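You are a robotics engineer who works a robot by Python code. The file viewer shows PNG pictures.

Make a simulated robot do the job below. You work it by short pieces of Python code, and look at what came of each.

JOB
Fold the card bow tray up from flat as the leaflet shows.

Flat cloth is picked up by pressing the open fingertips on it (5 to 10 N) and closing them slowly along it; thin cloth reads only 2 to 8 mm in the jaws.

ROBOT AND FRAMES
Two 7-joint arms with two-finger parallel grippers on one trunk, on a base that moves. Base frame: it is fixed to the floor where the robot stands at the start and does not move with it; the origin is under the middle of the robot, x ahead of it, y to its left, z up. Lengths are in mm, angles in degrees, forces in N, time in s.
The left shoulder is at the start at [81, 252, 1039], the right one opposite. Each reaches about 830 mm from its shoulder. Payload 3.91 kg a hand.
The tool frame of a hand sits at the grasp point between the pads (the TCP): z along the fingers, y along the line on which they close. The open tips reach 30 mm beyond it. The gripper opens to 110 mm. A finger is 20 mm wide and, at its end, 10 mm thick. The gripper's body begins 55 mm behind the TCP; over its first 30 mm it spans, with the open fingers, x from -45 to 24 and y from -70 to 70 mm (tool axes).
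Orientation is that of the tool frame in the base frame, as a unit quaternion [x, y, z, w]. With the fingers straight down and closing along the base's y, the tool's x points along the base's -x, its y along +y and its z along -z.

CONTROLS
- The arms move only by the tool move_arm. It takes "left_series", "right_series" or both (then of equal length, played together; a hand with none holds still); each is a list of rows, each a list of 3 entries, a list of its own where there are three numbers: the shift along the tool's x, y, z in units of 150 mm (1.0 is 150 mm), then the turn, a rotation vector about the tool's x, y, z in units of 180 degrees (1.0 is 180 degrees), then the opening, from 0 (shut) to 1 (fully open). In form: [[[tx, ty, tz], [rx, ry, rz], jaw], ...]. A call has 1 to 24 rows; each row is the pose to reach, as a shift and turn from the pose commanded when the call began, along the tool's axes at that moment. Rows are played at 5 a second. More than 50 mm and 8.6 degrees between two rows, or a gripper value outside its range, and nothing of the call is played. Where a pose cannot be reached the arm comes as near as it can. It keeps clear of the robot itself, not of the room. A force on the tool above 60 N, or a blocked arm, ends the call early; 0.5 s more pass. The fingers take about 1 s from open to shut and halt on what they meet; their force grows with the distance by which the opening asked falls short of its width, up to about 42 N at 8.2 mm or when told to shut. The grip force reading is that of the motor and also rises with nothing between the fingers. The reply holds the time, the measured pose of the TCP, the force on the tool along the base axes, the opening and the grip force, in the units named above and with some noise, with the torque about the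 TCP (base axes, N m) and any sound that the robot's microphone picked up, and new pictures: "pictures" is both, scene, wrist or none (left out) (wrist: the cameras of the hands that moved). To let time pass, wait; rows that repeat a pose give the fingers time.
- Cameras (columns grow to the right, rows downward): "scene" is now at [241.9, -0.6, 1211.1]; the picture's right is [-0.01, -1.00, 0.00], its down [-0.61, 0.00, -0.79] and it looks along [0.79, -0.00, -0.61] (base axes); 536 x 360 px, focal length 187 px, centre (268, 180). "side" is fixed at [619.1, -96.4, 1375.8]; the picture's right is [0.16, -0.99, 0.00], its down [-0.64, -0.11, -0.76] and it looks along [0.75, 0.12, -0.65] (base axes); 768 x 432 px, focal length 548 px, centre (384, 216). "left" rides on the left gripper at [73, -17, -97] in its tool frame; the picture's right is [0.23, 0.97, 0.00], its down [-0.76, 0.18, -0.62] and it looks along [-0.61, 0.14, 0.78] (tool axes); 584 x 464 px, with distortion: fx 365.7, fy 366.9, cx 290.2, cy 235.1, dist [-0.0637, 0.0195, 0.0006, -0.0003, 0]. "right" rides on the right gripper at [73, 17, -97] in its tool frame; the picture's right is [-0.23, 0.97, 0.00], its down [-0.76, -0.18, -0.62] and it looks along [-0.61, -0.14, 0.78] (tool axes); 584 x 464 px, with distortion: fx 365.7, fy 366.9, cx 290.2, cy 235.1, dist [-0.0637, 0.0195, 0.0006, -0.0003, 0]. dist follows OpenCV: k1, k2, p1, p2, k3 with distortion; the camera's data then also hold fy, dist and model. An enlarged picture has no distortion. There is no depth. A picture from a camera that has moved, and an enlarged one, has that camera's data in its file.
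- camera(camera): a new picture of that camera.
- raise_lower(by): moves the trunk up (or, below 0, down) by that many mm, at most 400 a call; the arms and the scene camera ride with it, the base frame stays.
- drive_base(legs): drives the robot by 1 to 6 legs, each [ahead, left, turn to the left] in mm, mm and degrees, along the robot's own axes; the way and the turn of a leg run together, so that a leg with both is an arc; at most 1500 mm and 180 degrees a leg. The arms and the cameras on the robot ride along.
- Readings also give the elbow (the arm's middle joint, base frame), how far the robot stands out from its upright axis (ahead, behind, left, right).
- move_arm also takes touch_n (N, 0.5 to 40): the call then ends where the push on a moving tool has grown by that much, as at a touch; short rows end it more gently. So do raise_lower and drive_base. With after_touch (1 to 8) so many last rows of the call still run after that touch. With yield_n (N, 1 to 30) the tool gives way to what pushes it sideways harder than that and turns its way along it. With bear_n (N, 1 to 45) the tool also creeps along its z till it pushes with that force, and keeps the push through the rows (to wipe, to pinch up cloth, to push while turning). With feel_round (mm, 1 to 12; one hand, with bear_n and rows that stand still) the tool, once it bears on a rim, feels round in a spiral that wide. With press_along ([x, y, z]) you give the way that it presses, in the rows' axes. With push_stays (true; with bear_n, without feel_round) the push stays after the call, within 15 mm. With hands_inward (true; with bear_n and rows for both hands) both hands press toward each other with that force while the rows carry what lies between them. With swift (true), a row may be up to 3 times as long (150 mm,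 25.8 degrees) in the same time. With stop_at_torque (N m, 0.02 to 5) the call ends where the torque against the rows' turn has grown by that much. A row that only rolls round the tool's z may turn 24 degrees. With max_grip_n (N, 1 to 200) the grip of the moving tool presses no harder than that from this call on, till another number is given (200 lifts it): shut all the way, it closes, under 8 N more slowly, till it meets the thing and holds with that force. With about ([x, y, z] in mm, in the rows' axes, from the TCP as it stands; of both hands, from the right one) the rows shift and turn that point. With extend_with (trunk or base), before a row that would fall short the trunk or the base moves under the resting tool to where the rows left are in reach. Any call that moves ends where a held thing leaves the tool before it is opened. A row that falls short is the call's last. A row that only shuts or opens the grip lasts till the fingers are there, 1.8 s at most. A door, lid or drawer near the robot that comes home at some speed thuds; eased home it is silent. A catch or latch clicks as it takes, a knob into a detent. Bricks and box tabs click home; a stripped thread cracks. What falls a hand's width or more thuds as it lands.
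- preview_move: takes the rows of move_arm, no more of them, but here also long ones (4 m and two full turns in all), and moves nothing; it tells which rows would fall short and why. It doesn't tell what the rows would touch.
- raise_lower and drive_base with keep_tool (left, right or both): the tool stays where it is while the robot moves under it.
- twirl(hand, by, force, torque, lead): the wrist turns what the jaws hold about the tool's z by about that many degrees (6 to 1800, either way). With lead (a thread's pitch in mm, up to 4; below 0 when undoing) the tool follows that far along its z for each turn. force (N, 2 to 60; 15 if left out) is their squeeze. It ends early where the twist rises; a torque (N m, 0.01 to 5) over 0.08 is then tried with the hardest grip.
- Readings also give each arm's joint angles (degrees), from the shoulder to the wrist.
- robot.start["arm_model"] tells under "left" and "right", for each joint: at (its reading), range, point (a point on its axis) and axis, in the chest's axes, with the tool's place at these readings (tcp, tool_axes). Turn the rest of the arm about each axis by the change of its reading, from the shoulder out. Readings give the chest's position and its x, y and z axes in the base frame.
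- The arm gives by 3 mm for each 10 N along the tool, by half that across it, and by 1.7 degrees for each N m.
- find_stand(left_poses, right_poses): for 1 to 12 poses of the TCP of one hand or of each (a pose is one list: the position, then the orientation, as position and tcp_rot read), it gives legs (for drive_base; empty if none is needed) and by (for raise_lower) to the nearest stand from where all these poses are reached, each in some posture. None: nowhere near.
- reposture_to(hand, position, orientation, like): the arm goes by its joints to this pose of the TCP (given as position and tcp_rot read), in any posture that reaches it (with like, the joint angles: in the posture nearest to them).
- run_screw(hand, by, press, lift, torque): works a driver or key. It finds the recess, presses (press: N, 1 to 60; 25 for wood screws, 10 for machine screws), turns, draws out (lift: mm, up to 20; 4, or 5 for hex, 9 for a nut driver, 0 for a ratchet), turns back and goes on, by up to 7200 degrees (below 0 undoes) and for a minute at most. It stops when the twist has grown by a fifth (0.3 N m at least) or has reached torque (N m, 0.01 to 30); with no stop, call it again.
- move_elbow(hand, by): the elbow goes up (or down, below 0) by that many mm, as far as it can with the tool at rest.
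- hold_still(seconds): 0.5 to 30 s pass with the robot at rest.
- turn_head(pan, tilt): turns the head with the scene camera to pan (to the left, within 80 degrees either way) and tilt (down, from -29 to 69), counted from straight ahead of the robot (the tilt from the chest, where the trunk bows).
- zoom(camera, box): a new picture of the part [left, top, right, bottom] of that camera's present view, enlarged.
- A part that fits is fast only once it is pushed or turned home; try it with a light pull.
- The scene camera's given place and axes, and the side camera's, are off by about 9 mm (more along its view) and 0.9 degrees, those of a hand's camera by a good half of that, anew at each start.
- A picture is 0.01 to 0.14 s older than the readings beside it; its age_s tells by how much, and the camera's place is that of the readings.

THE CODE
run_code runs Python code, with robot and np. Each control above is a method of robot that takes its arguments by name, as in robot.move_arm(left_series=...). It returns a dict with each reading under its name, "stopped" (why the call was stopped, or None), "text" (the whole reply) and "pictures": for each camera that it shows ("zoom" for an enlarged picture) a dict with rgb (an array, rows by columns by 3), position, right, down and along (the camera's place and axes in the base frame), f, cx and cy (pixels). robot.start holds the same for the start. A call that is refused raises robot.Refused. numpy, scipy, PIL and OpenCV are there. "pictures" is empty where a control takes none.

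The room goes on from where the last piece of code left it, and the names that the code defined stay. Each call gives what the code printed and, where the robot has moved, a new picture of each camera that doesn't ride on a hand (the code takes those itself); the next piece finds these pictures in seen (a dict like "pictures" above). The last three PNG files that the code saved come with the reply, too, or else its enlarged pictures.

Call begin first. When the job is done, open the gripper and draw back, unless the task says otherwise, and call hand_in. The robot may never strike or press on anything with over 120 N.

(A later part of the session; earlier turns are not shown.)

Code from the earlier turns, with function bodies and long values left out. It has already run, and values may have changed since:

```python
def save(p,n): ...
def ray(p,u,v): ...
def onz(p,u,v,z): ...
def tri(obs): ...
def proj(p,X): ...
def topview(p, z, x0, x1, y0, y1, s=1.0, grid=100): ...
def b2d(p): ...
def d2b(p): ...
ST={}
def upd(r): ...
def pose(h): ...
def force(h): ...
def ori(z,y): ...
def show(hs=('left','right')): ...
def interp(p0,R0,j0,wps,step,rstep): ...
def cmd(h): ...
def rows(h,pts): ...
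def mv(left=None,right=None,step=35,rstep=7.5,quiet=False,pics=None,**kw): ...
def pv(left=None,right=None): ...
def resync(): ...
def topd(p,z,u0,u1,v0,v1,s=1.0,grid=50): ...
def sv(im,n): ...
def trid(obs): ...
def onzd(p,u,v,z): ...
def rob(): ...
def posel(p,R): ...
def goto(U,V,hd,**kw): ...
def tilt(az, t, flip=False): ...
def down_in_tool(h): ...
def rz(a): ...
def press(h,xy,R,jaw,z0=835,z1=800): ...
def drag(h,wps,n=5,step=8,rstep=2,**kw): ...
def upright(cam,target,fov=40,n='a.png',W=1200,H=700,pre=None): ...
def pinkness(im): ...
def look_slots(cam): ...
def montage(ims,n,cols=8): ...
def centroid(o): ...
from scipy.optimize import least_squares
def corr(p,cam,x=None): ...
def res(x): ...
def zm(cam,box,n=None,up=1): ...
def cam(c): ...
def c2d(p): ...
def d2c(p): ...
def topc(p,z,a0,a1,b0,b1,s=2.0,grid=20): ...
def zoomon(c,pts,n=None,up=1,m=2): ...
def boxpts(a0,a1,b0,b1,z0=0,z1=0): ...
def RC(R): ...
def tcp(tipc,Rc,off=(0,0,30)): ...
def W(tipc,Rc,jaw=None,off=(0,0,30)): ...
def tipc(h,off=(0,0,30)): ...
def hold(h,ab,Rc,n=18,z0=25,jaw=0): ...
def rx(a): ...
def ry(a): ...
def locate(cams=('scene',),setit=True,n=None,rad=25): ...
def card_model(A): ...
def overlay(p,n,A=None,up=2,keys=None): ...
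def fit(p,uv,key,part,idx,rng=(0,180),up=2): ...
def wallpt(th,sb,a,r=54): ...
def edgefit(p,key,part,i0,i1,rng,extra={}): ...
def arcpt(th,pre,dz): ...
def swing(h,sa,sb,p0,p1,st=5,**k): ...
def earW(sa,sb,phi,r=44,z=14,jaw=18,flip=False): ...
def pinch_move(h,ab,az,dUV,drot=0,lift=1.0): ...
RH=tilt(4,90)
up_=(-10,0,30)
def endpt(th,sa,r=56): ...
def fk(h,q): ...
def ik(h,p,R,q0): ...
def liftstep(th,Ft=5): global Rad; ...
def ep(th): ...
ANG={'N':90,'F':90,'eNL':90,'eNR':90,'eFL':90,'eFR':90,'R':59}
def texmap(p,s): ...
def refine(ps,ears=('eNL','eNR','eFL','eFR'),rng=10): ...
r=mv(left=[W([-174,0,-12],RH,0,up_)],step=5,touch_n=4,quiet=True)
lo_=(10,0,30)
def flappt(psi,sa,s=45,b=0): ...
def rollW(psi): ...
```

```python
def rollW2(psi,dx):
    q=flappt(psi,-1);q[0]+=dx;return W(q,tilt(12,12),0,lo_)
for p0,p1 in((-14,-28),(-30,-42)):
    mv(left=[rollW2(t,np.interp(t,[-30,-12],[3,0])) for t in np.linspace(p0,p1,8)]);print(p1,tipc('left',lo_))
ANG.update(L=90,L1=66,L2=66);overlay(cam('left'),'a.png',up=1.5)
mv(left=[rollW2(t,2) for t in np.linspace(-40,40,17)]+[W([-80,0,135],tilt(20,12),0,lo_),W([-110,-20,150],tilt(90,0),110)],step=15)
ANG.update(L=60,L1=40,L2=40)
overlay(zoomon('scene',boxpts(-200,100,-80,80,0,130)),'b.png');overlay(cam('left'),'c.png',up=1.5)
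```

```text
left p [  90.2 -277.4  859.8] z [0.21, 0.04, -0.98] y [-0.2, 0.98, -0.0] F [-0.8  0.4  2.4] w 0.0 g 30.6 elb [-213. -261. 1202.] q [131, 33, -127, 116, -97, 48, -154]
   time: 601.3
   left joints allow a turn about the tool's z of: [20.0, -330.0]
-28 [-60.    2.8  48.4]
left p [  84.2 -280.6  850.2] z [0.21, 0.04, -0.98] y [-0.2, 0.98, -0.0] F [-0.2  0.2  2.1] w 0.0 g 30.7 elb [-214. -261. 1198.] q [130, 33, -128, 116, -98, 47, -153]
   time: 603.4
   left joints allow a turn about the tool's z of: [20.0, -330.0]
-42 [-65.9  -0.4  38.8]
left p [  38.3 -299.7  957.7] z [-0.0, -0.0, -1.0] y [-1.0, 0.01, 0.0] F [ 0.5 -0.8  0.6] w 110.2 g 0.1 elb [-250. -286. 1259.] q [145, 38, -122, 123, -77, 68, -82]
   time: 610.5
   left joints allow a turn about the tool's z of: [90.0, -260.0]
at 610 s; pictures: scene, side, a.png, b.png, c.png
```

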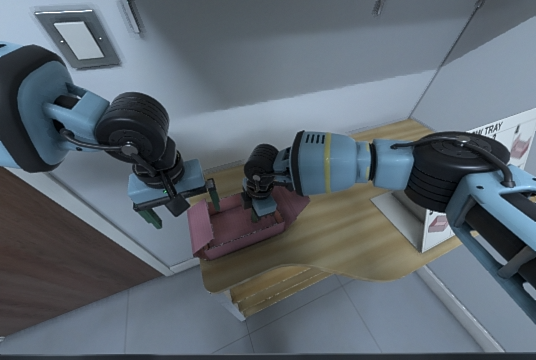

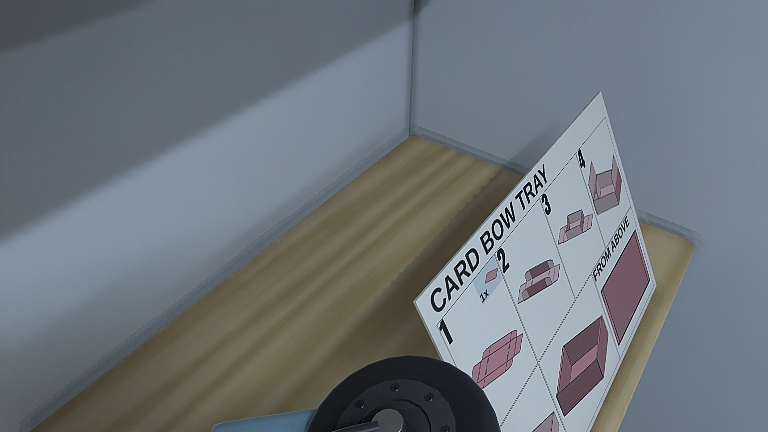

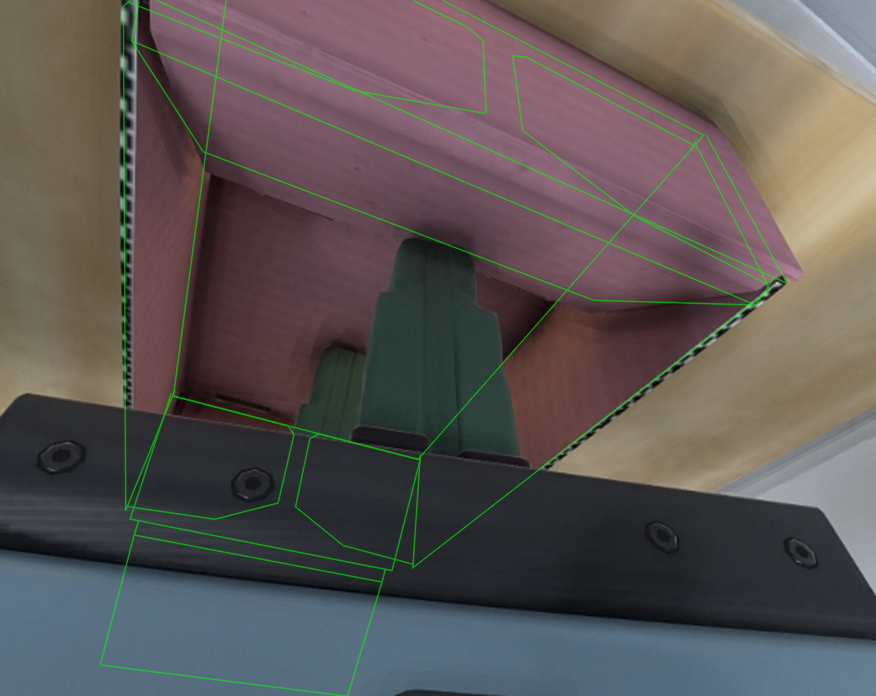

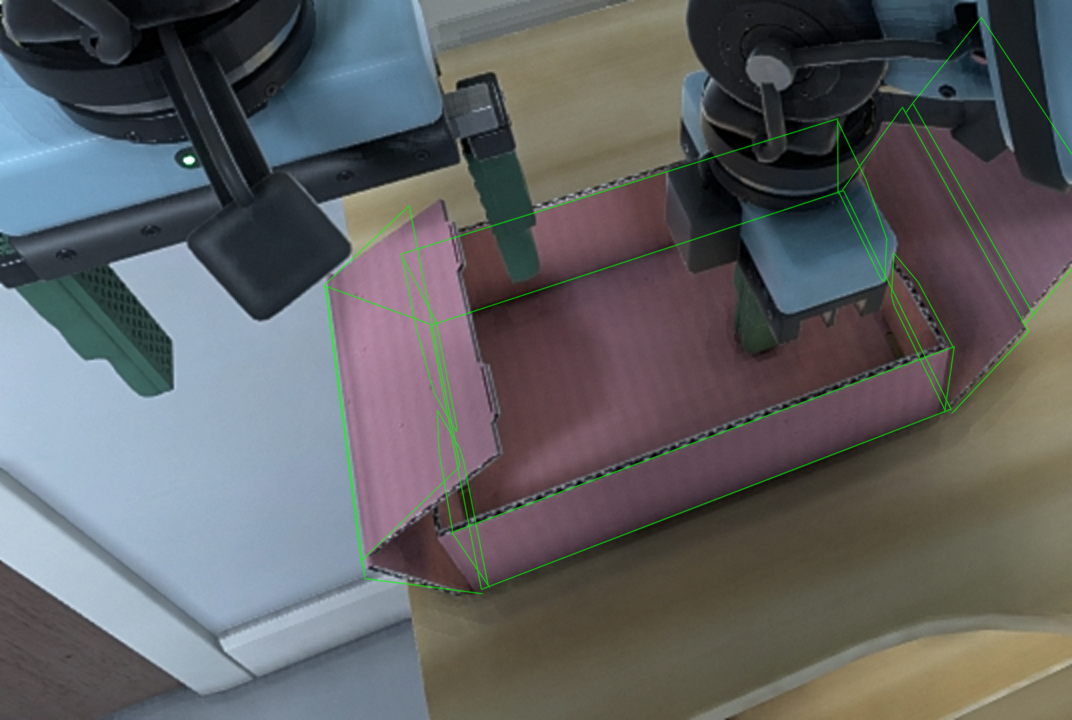

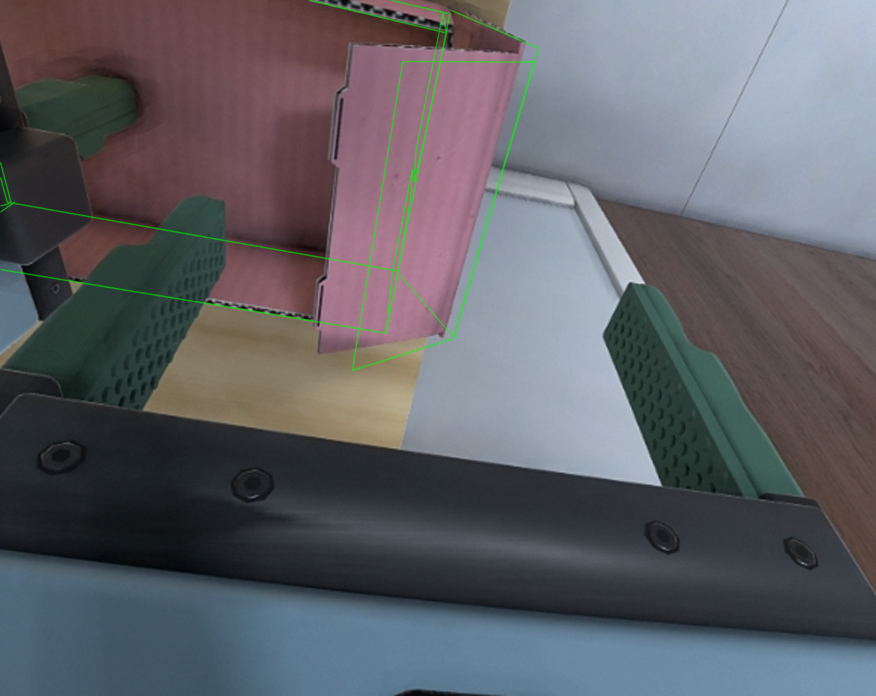

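```python
p=cam('left')
def fitend(p,e,obs,up=1.5):
    def f(x):
        M=card_model({e:x[0],e+'1':x[1]/2,e+'2':x[1]/2})
        return np.concatenate([proj(p,d2b(c2d(M[k][i])))[0]*up-np.array(uv) for k,i,uv in obs])
    s=least_squares(f,[60,90]);print(s.x,s.fun);ANG.update({e:s.x[0],e+'1':s.x[1]/2,e+'2':s.x[1]/2})
    print('tip',card_model(ANG)[e+'2'][1],'top',card_model(ANG)[e][1])
fitend(p,'L',[('L2',1,(350,44)),('L2',2,(318,352)),('L',1,(524,40))])
def strad(sa,xo,zo,tau,w,b=0):
    """outer pad's tip edge at xo (inward of the end crease), height zo; hand leans outward by tau"""
    R=ry(sa*tau)*tilt(90,0); return W([sa*(109.5-xo),b,zo],R,w,(0,-sa*w/2,30))
print(strad(-1,-38,46,25,100)[1].as_matrix().round(2).tolist())
mv(left=[strad(-1,-38-70*.42,46+70*.906,25,100)],step=15)
r=mv(left=[strad(-1,-38,46,25,100)],step=6,touch_n=3);assert not r['stopped']
overlay(cam('left'),'a.png',up=1.5)
def wallx(th,r=52): t=np.radians(th);return -r*np.cos(t)-1.3*np.sin(t),1.3+r*np.sin(t)-1.3*np.cos(t)
mv(left=[strad(-1,*wallx(t),25,np.interp(t,[60,85],[100,85])) for t in np.arange(56,89.1,3)]+[strad(-1,*wallx(89.5),25,85)]*2)
print(tipc('left',(0,42.5,30)))
ANG['L']=90;overlay(cam('left'),'b.png',up=1.5);zoomon('scene',boxpts(-200,100,-80,80,0,130),'c.png',2);
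```

```text
[67.  86.5] [ 2.  -0.4 -0.6 -1.2 -3.1  4.3]
tip [-76.7 -62.   94.4] top [-134.5  -69.    60.2]
[[-0.01, -0.91, 0.42], [-1.0, 0.01, -0.0], [0.0, -0.42, -0.91]]
left p [   3.2 -279.5  935.6] z [0.42, 0.0, -0.91] y [-0.91, 0.01, -0.42] F [0.3 0.4 0. ] w 100.3 g 0.1 elb [-368. -327. 1196.] q [139, 62, -124, 130, -88, 48, -95]
   time: 611.8
   left joints allow a turn about the tool's z of: [70.0, -270.0]
left p [  32.8 -279.   872.4] z [0.42, 0.0, -0.91] y [-0.91, 0.01, -0.42] F [-0.8 -0.2  0.5] w 100.3 g 0.0 elb [-329. -295. 1168.] q [129, 55, -124, 126, -100, 42, -87]
   time: 614.9
   left joints allow a turn about the tool's z of: [90.0, -260.0]
left p [  60.9 -279.2  877.8] z [0.42, -0.01, -0.91] y [-0.91, 0.0, -0.42] F [-2.6  0.8  0.8] w 85.3 g 0.7 elb [-301. -281. 1169.] q [128, 50, -121, 123, -99, 42, -84]
   time: 617.8
   left joints allow a turn about the tool's z of: [90.0, -260.0]
[-111.9    1.3   52.7]
at 618 s; pictures: scene, side, a.png, b.png, c.png
```

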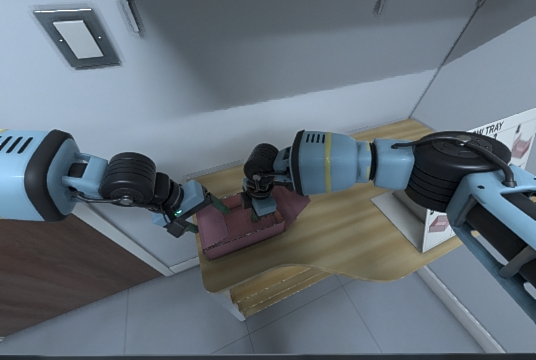

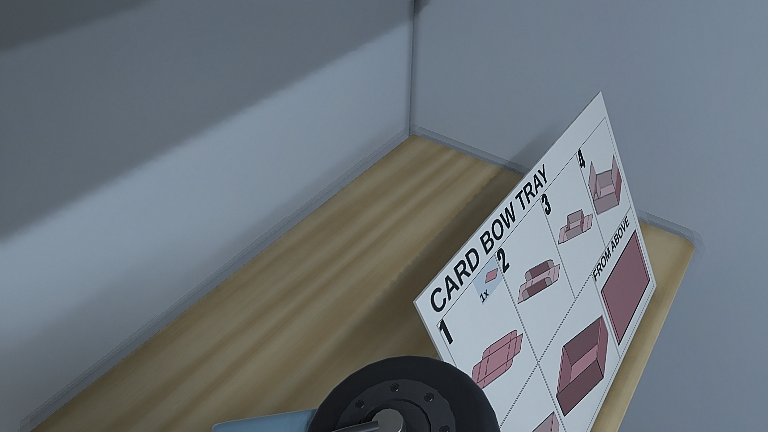

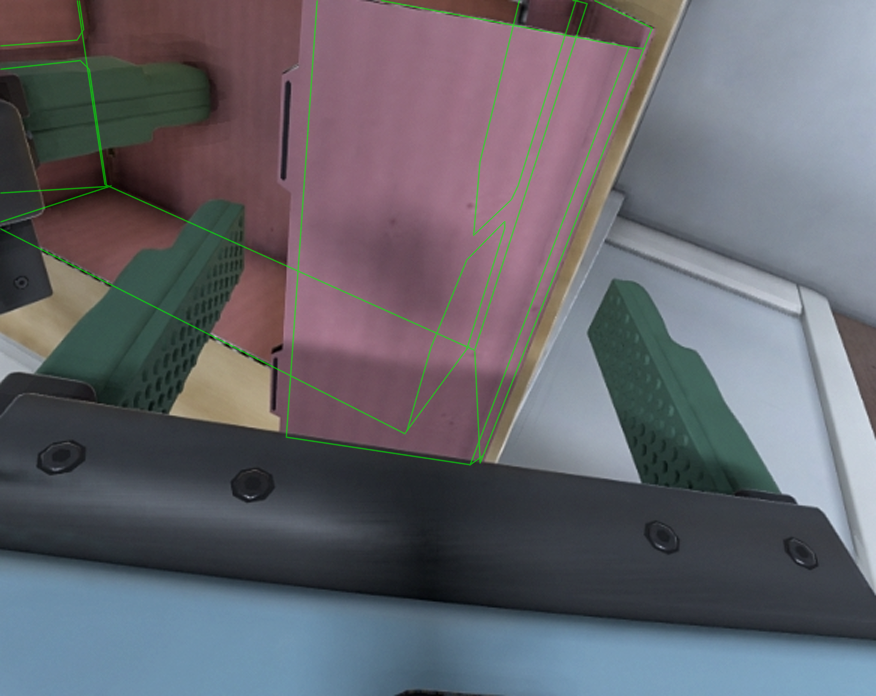

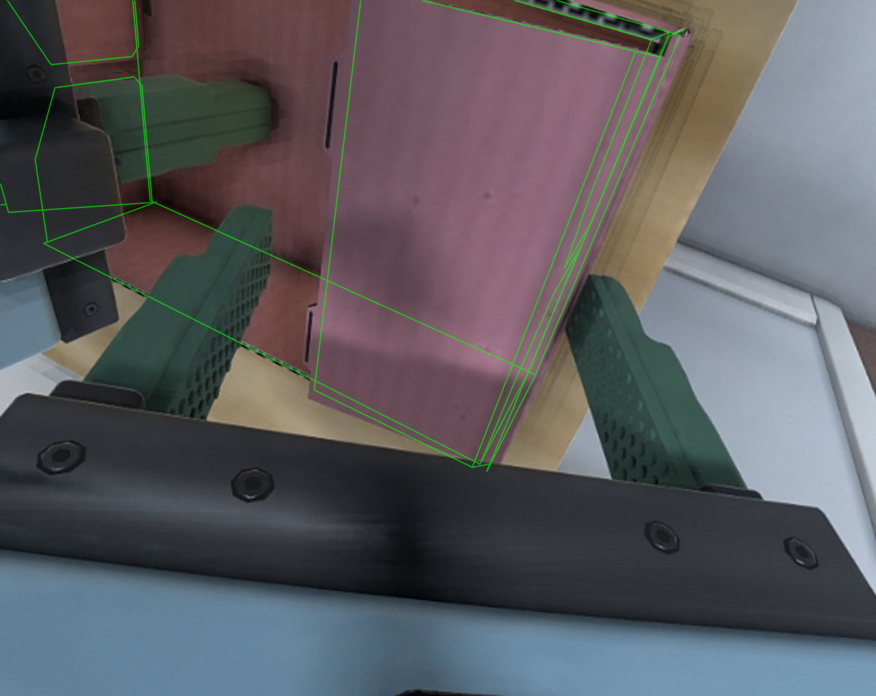

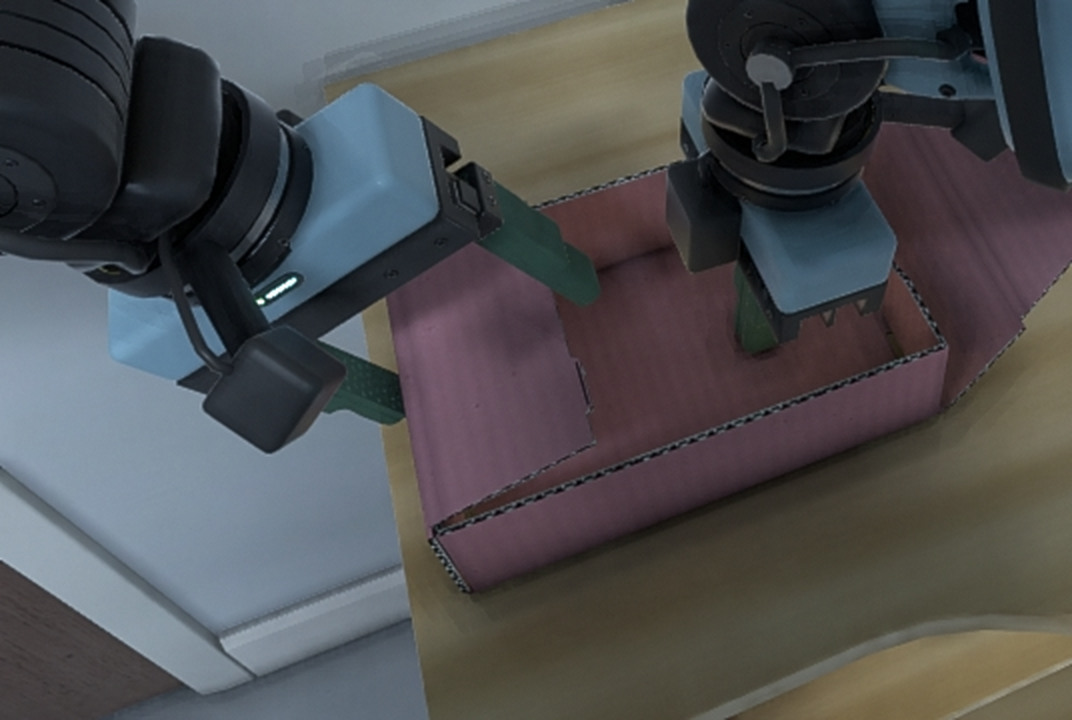

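```python
def sq(psi,s=46,xo=-1.0):
    c=flappt(psi,-1,s);cx=c[0]+109.5;cz=c[2];tau=np.interp(psi,[-65,0],[0,22])
    w=(cx-xo)/np.cos(np.radians(tau));return xo,cz-w*np.sin(np.radians(tau)),tau,w
for ps in(0,-15,-28,-38,-46,-53,-59,-65,-70,-75,-80,-85,-90): print(ps,np.round(sq(ps),1))
def go(h,sa,L):
    w=[]
    for x in L: w+=[strad(sa,*x)]*2
    r=mv(**{h:w},step=8,rstep=4,quiet=True);j=ST[h+'_width']
    print(np.round(L[-1],1),'outer',tipc(h,(0,-sa*j/2,30)),'w',j,'g',ST[h+'_gripper_force'],'F',force(h),r['stopped'],[l for l in r['text'].split('\n') if 'sound' in l or 'reach' in l or 'heard' in l]);return r
go('left',-1,[(-1,52,t,w) for t,w in zip(np.linspace(25,22,7),np.linspace(80,58,7))])
go('left',-1,[sq(p_) for p_ in(-8,-20,-30,-38,-46)])
ANG.update(L=90,L1=68,L2=68);overlay(cam('left'),'a.png',up=1.5)
go('left',-1,[sq(p_) for p_ in(-53,-59,-65)])
ANG.update(L=90,L1=77.5,L2=77.5);overlay(cam('left'),'b.png',up=1.5);zoomon('scene',boxpts(-160,50,-80,80,0,100),'c.png',2);
```

```text
0 [-1.  50.6 22.  56. ]
-15 [-1.  43.3 16.9 53.6]
-28 [-1.  37.7 12.5 49.4]
-38 [-1.  33.9  9.1 44.9]
-46 [-1.  31.2  6.4 40.6]
-53 [-1.  29.   4.1 36.5]
-59 [-1.  27.3  2.  32.6]
-65 [-1.  25.7  0.  28.5]
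-70 [-1.  23.7  0.  24.8]
-75 [-1.  22.1  0.  21.1]
-80 [-1.  20.8  0.  17.2]
-85 [-1.  19.9  0.  13.3]
-90 [-1.  19.3  0.   9.3]
[-1. 52. 22. 58.] outer [-112.4    1.9   51.1] w 58.4 g 2.6 F [-5.1 -0.5  0.5] None []
[-1.  31.2  6.4 40.6] outer [-111.3    2.6   31.9] w 40.8 g 4.2 F [-6.4 -0.5  5.3] None []
[-1.  25.7  0.  28.5] outer [-111.5    2.    27.9] w 29.2 g 4.0 F [-4.8  0.4  7.9] None []
at 625 s; pictures: scene, side, a.png, b.png, c.png
```

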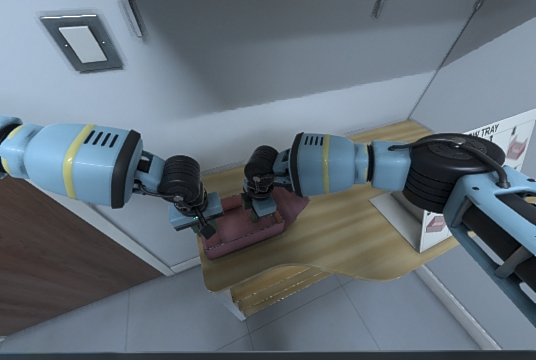

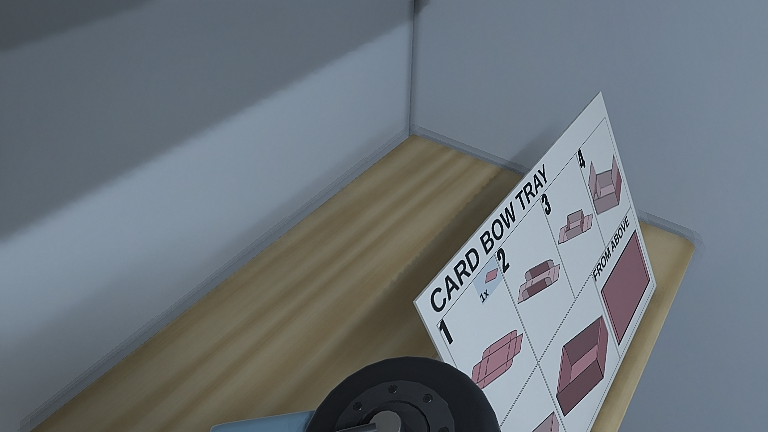

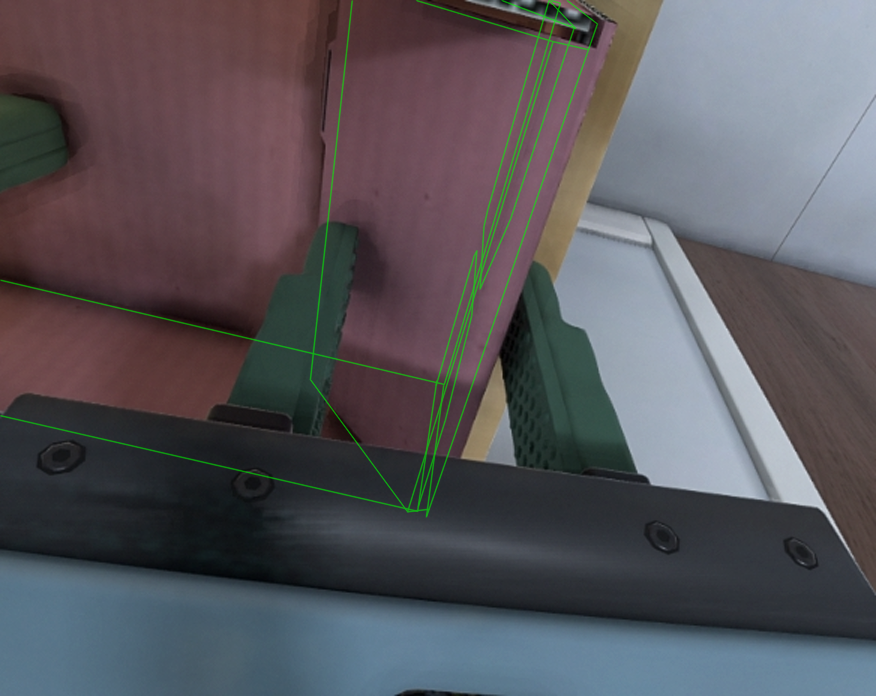

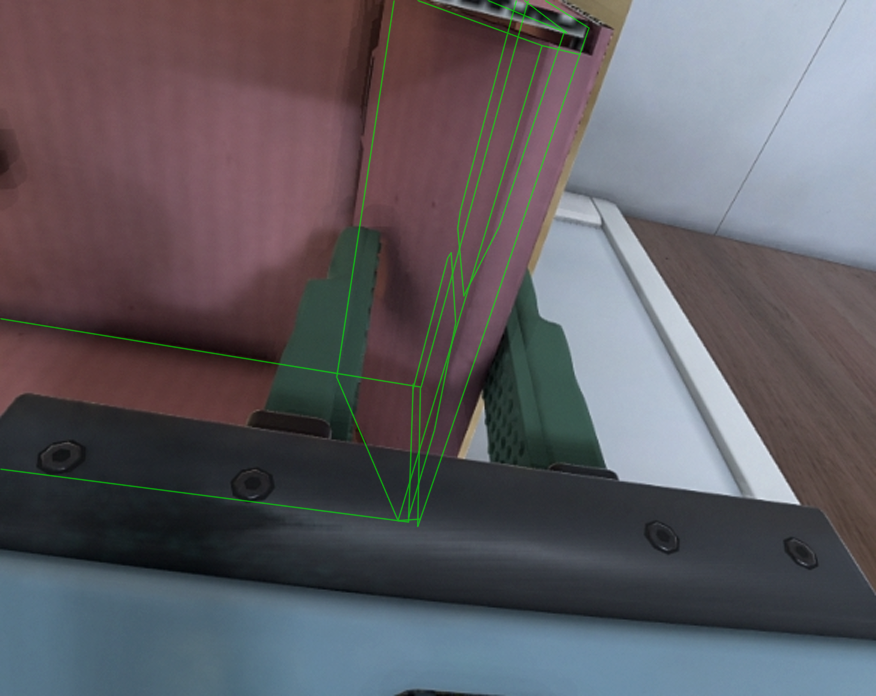

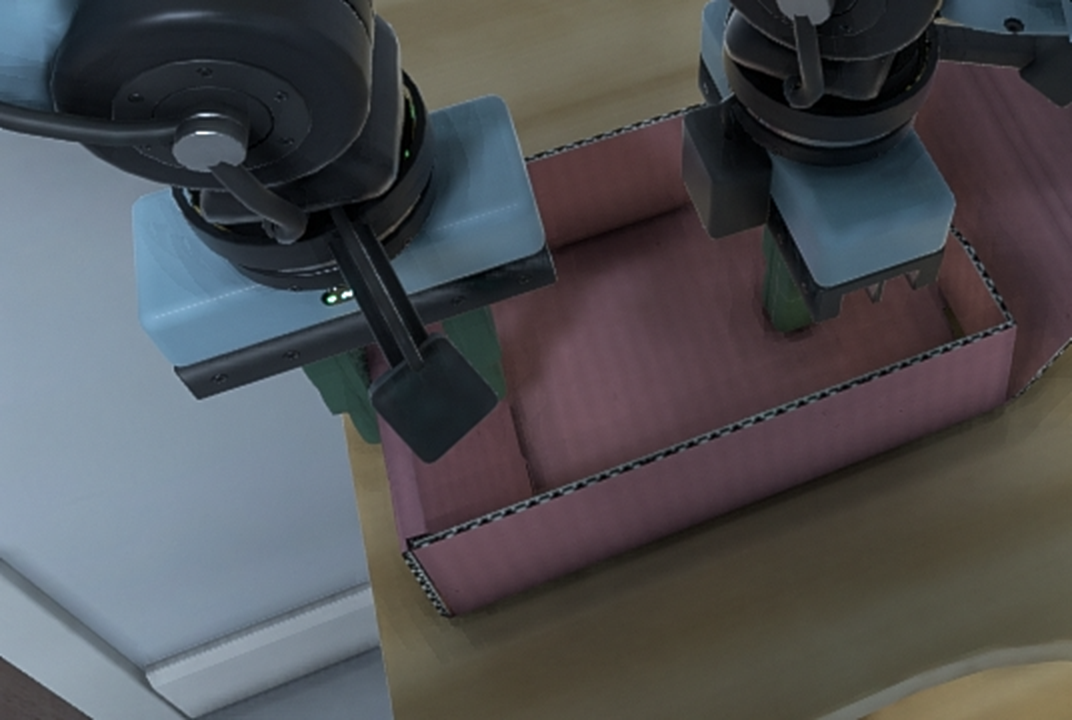

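```python
for w_,z_ in((24.5,25),(20.8,24),(17,23.5),(13.3,23),(9.5,23)):
    r=go('left',-1,[(-1.7,z_,0,w_)]*2)
    extra=[l for l in r['text'].split('\n') if not l.startswith(('left_','right_','trunk travel','robot x','stands out','chest ','head pan','time','left joints'))];print(extra)
    if ST['left_gripper_force']>20: break
ANG.update(L=90,L1=90,L2=90);overlay(cam('left'),'a.png',up=1.5);zoomon('scene',boxpts(-160,50,-80,80,0,100),'c.png',2);
```

```text
[-1.7 25.   0.  24.5] outer [-112.4    1.4   24.9] w 25.0 g 2.7 F [-4.2  0.7  4.6] None []
[]
[-1.7 24.   0.  20.8] outer [-111.8    1.1   24.9] w 23.0 g 13.1 F [-2.5 -1.2  6.1] None []
[]
[-1.7 23.5  0.  17. ] outer [-111.5    1.    24.4] w 21.1 g 18.2 F [-3.2 -0.7  8.8] None []
[]
[-1.7 23.   0.  13.3] outer [-110.9    1.7   24.5] w 18.4 g 25.0 F [-0.2  0.7  9.4] None []
[]
at 629 s; pictures: scene, side, a.png, c.png
```

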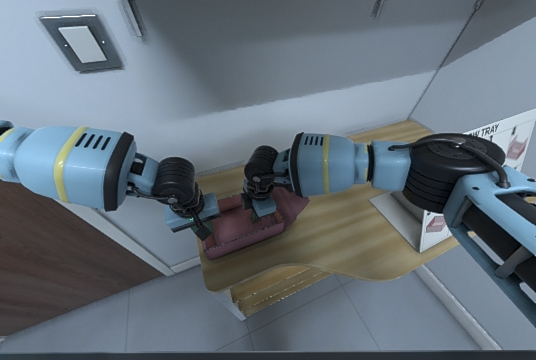

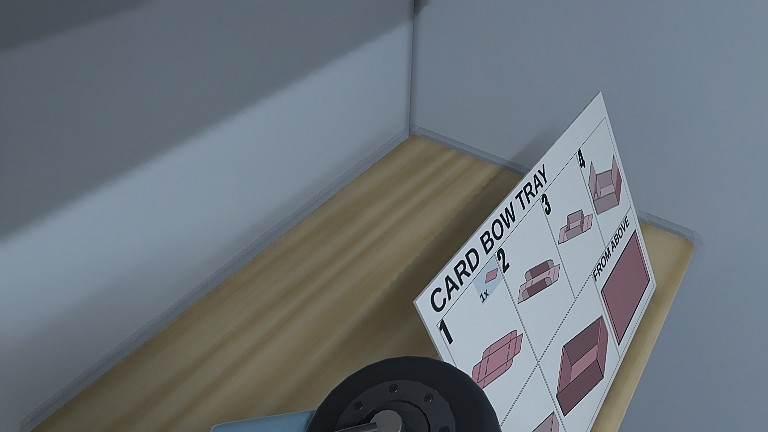

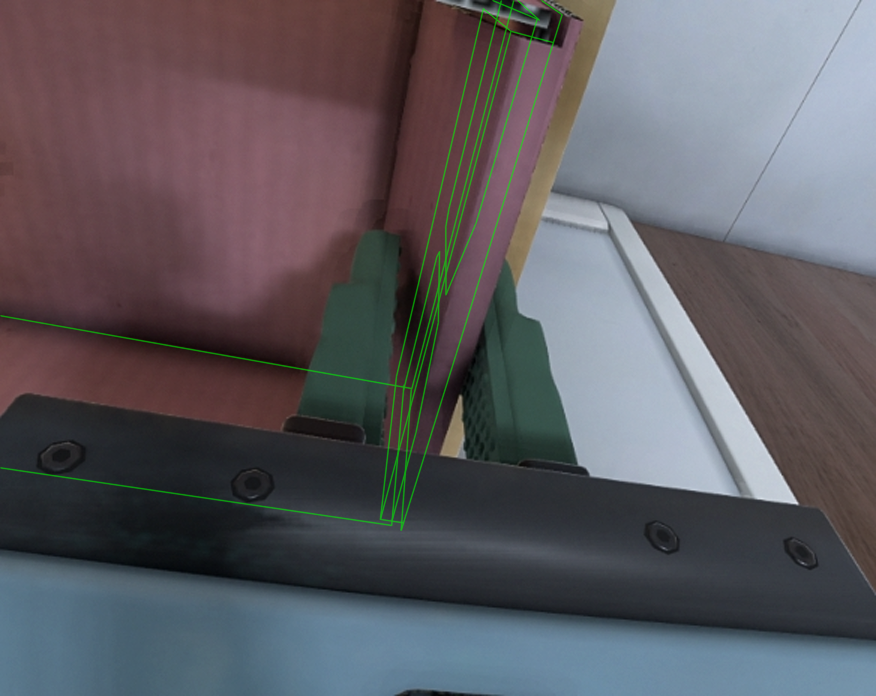

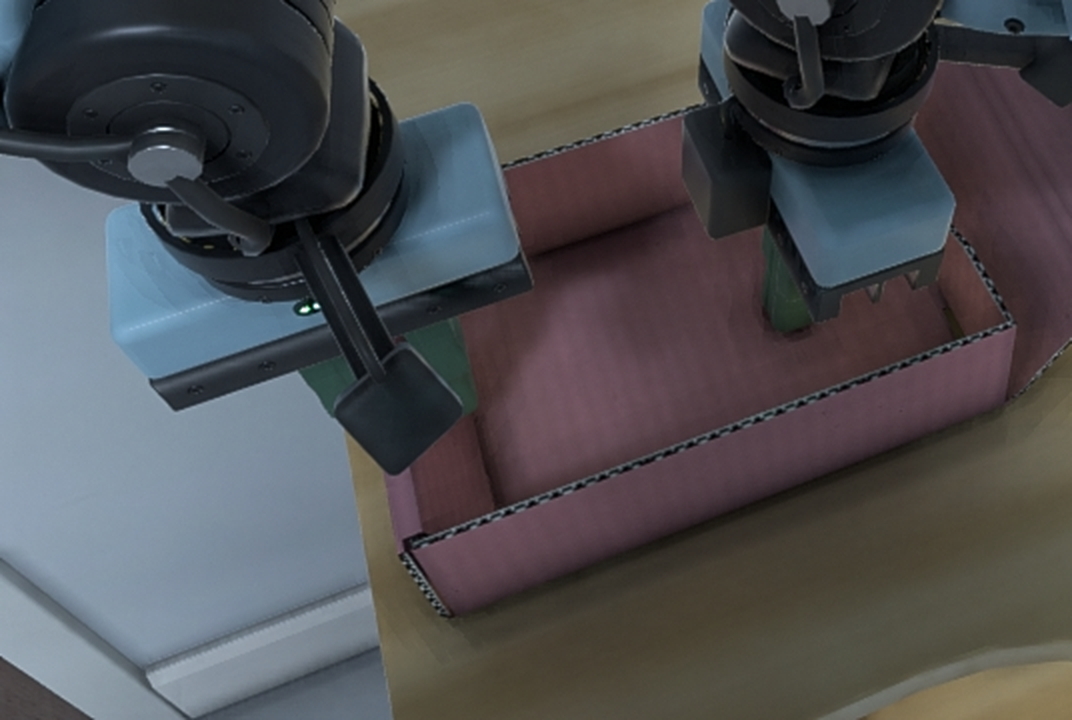

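```python
zoomon('left',boxpts(-112,-80,-66,-5,0,30),'a.png',1.5)
for z_ in(25,27,28.5):
    r=go('left',-1,[(-1.7,z_,0,13.3)]*2)
zoomon('left',boxpts(-112,-80,-66,-5,0,30),'b.png',1.5);zoomon('scene',boxpts(-125,-70,-75,0,0,70),'c.png',2);
```

```text
[-1.7 25.   0.  13.3] outer [-111.     1.8   24.5] w 18.4 g 25.6 F [0.3 0.4 3.9] None []
[-1.7 27.   0.  13.3] outer [-111.3    1.9   24.5] w 18.3 g 24.2 F [ 2.8 -1.8  0. ] None []
[-1.7 28.5  0.  13.3] outer [-111.2    2.    24.7] w 17.8 g 21.5 F [ 0.9 -1.2  0.3] None []
at 632 s; pictures: scene, side, a.png, b.png, c.png
```

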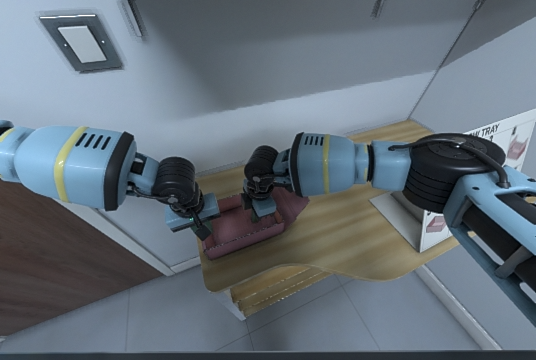

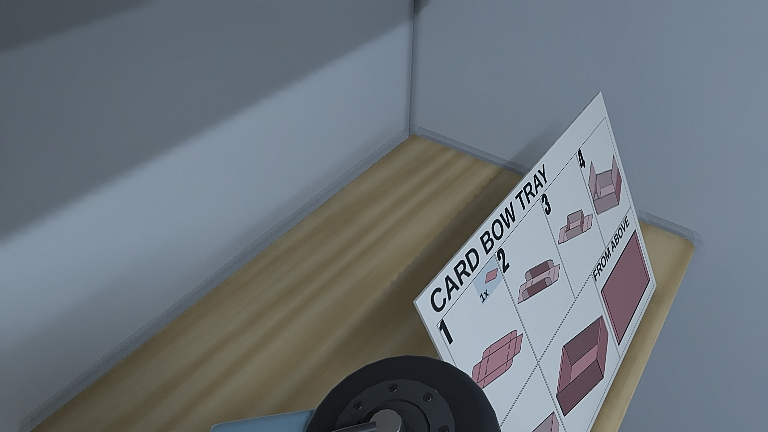

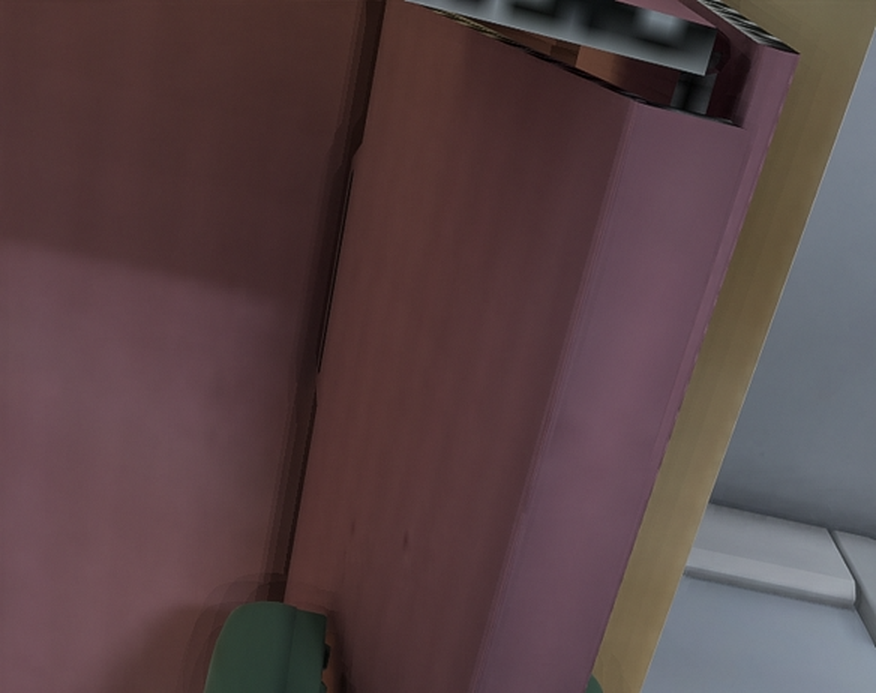

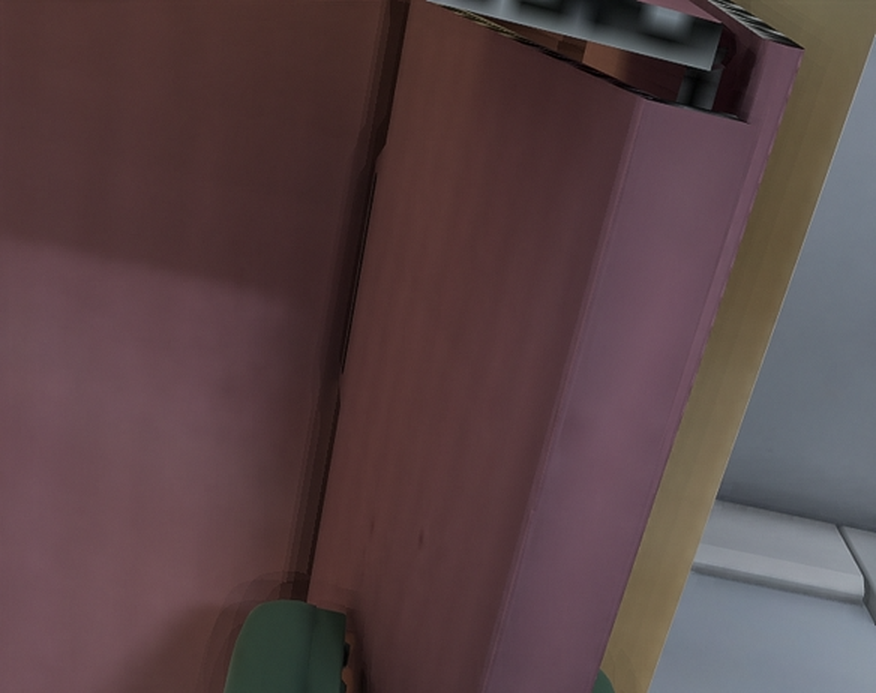

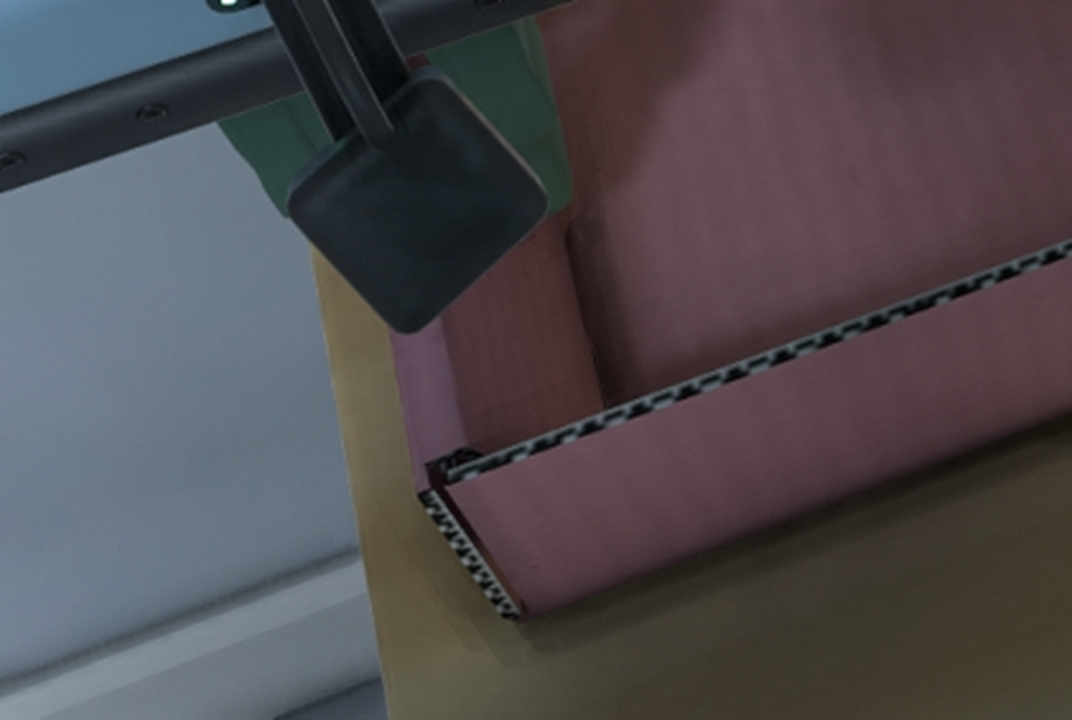

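```python
def ex(r): 
    e=[l for l in r['text'].split('\n') if not l.startswith(('left_','right_','trunk travel','robot x','stands out','chest ','head pan','time','left joints','right joints'))]
    if e: print(e)
for t_ in(2,4,6):
    r=go('left',-1,[(-1.7,27,t_,13.3)]*2);ex(r)
    if ST['left_width']<15: break
zoomon('left',boxpts(-112,-80,-66,-5,0,30),'b.png',1.5);
```

```text
[-1.7 27.   2.  13.3] outer [-112.4    1.3   26. ] w 15.0 g 10.5 F [-0.8  0.1  3.7] None []
[-1.7 27.   4.  13.3] outer [-111.2    3.2   26.6] w 14.6 g 9.7 F [0.2 0.5 0.7] None []
at 633 s; pictures: scene, side, b.png
```

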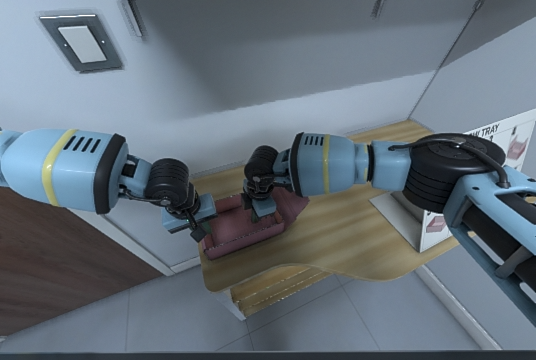

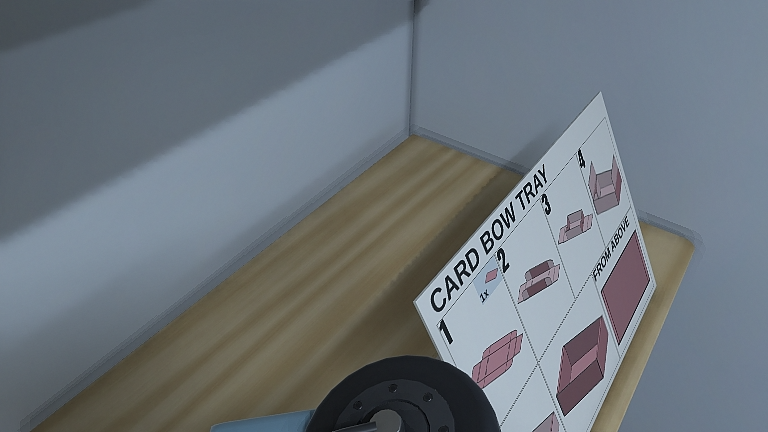

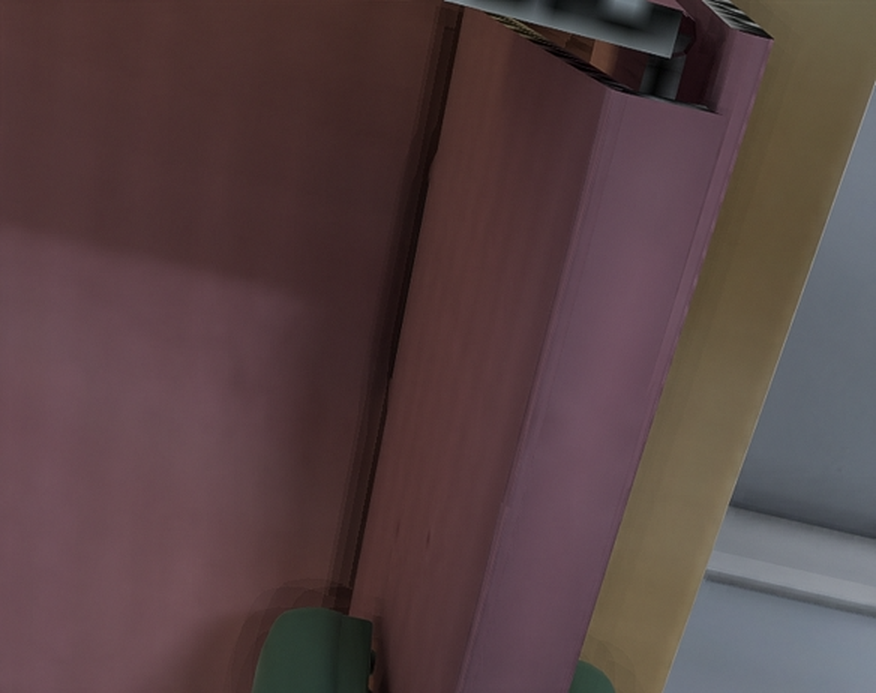

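```python
r=go('left',-1,[(-1.7,27,3,10)]*2);ex(r)
r=go('left',-1,[(-1.7,26,1,10)]*2);ex(r)
r=go('left',-1,[(-1.7,25,0,6.5)]*3);ex(r)
zoomon('left',boxpts(-112,-80,-66,-5,0,30),'b.png',1.5);
```

```text
[-1.7 27.   3.  10. ] outer [-111.1    3.3   26.6] w 14.0 g 22.4 F [-0.  -0.1  3.6] None []
[-1.7 26.   1.  10. ] outer [-111.8    2.1   26.8] w 13.7 g 21.2 F [-0.4  1.1  5.3] None []
[-1.7 25.   0.   6.5] outer [-111.3    1.1   27.1] w 8.7 g 14.6 F [-1.3  0.1  8.3] None []
at 637 s; pictures: scene, side, b.png
```

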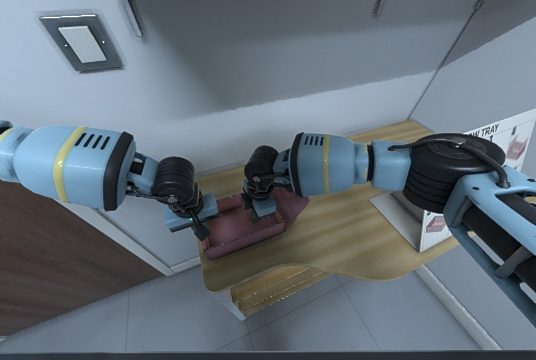

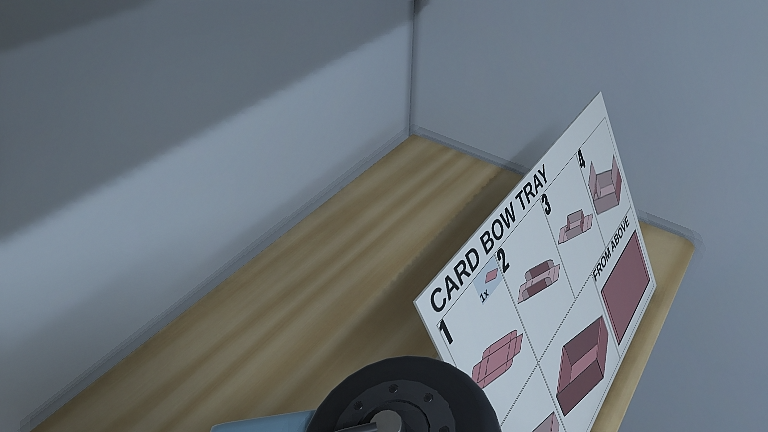

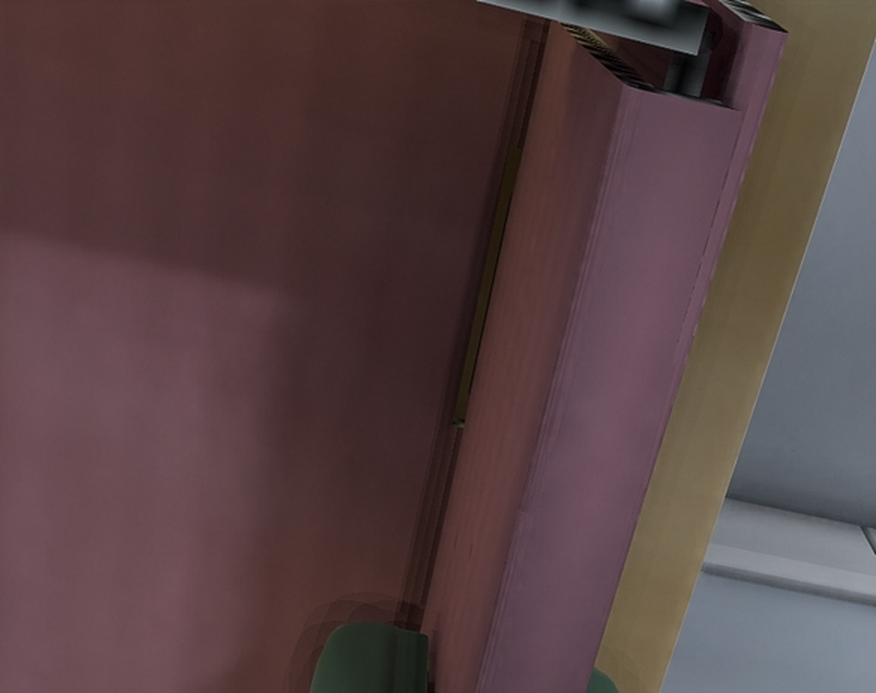

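```python
print(r['text'])
r=mv(left=[W([-106.3,0,27],tilt(90,0),j) for j in(10,10,13.5,13.5,17,17,24,24,30,30)]);ex(r)
zoomon('left',boxpts(-112,-80,-66,-5,0,30),'a.png',1.5)
r=mv(left=[W([-106.3,0,85],tilt(90,0),30),W([-70,-30,95],tilt(90,0),110)],step=12);ex(r)
overlay(cam('left'),'b.png',up=1.5);zoomon('scene',boxpts(-125,-20,-75,75,0,70),'c.png',2);
```

```text
time: 636.5
left_position: [484.6, 257.2, 837.1]
left_tcp_rot: [-0.525, 0.851, 0.0, -0.001]
left_contact_force: [-1.1, 0.7, 8.3]
left_mean force: [-0.63, 0.75, 7.86]
left_wrist_torque: [-0.09, 0.11, 0.06]
left_width: 8.7
left_gripper_force: 14.6
left_joint angles: [125.7, 35.9, -124.7, 115.0, -94.9, 60.5, -80.4]
left_elbow: [254.5, 390.6, 1177.4]
right_position: [620.2, 189.2, 814.6]
right_tcp_rot: [0.978, -0.199, -0.066, -0.017]
right_contact_force: [1.4, 0.8, 26.4]
right_mean force: [1.3, -0.56, 26.31]
right_still pressing with: 26
right_wrist_torque: [-0.05, -0.16, 0.01]
right_width: 0.2
right_gripper_force: 29.0
right_joint angles: [107.1, 7.9, -103.8, 81.1, -91.2, 67.9, 138.0]
right_elbow: [749.0, -97.0, 1088.6]
left joints allow a turn about the tool's z of: [90.0, -250.0]
trunk travel left (down, up): [-409.0, 105.0]
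robot x, y, heading: [278.4, -154.6, 41.6]
stands out: [549.0, 288.0, 503.0, 338.0]
chest position: [310.8, -127.7, 1154.5]
chest axes: [[0.6739, 0.5979, -0.4341], [-0.6636, 0.7481, 0.0003], [0.3249, 0.2879, 0.9009]]
head pan, tilt: [0.0, 50.0]
left p [  41.3 -278.9  834.6] z [0.0, 0.0, -1.0] y [-1.0, 0.01, -0.0] F [0.1 0.7 0.1] w 29.8 g 0.0 elb [-226. -261. 1178.] q [126, 36, -125, 115, -95, 61, -80]
   time: 638.6
   left joints allow a turn about the tool's z of: [90.0, -250.0]
   heard: click, click
['heard: click, click']
left p [  76.7 -310.6  903.5] z [0.0, 0.0, -1.0] y [-1.0, 0.01, 0.0] F [-0.1  0.2  0.4] w 110.1 g 0.2 elb [-204. -264. 1219.] q [133, 31, -120, 119, -87, 65, -76]
   time: 641.1
   left joints allow a turn about the tool's z of: [90.0, -250.0]
at 641 s; pictures: scene, side, a.png, b.png, c.png
```

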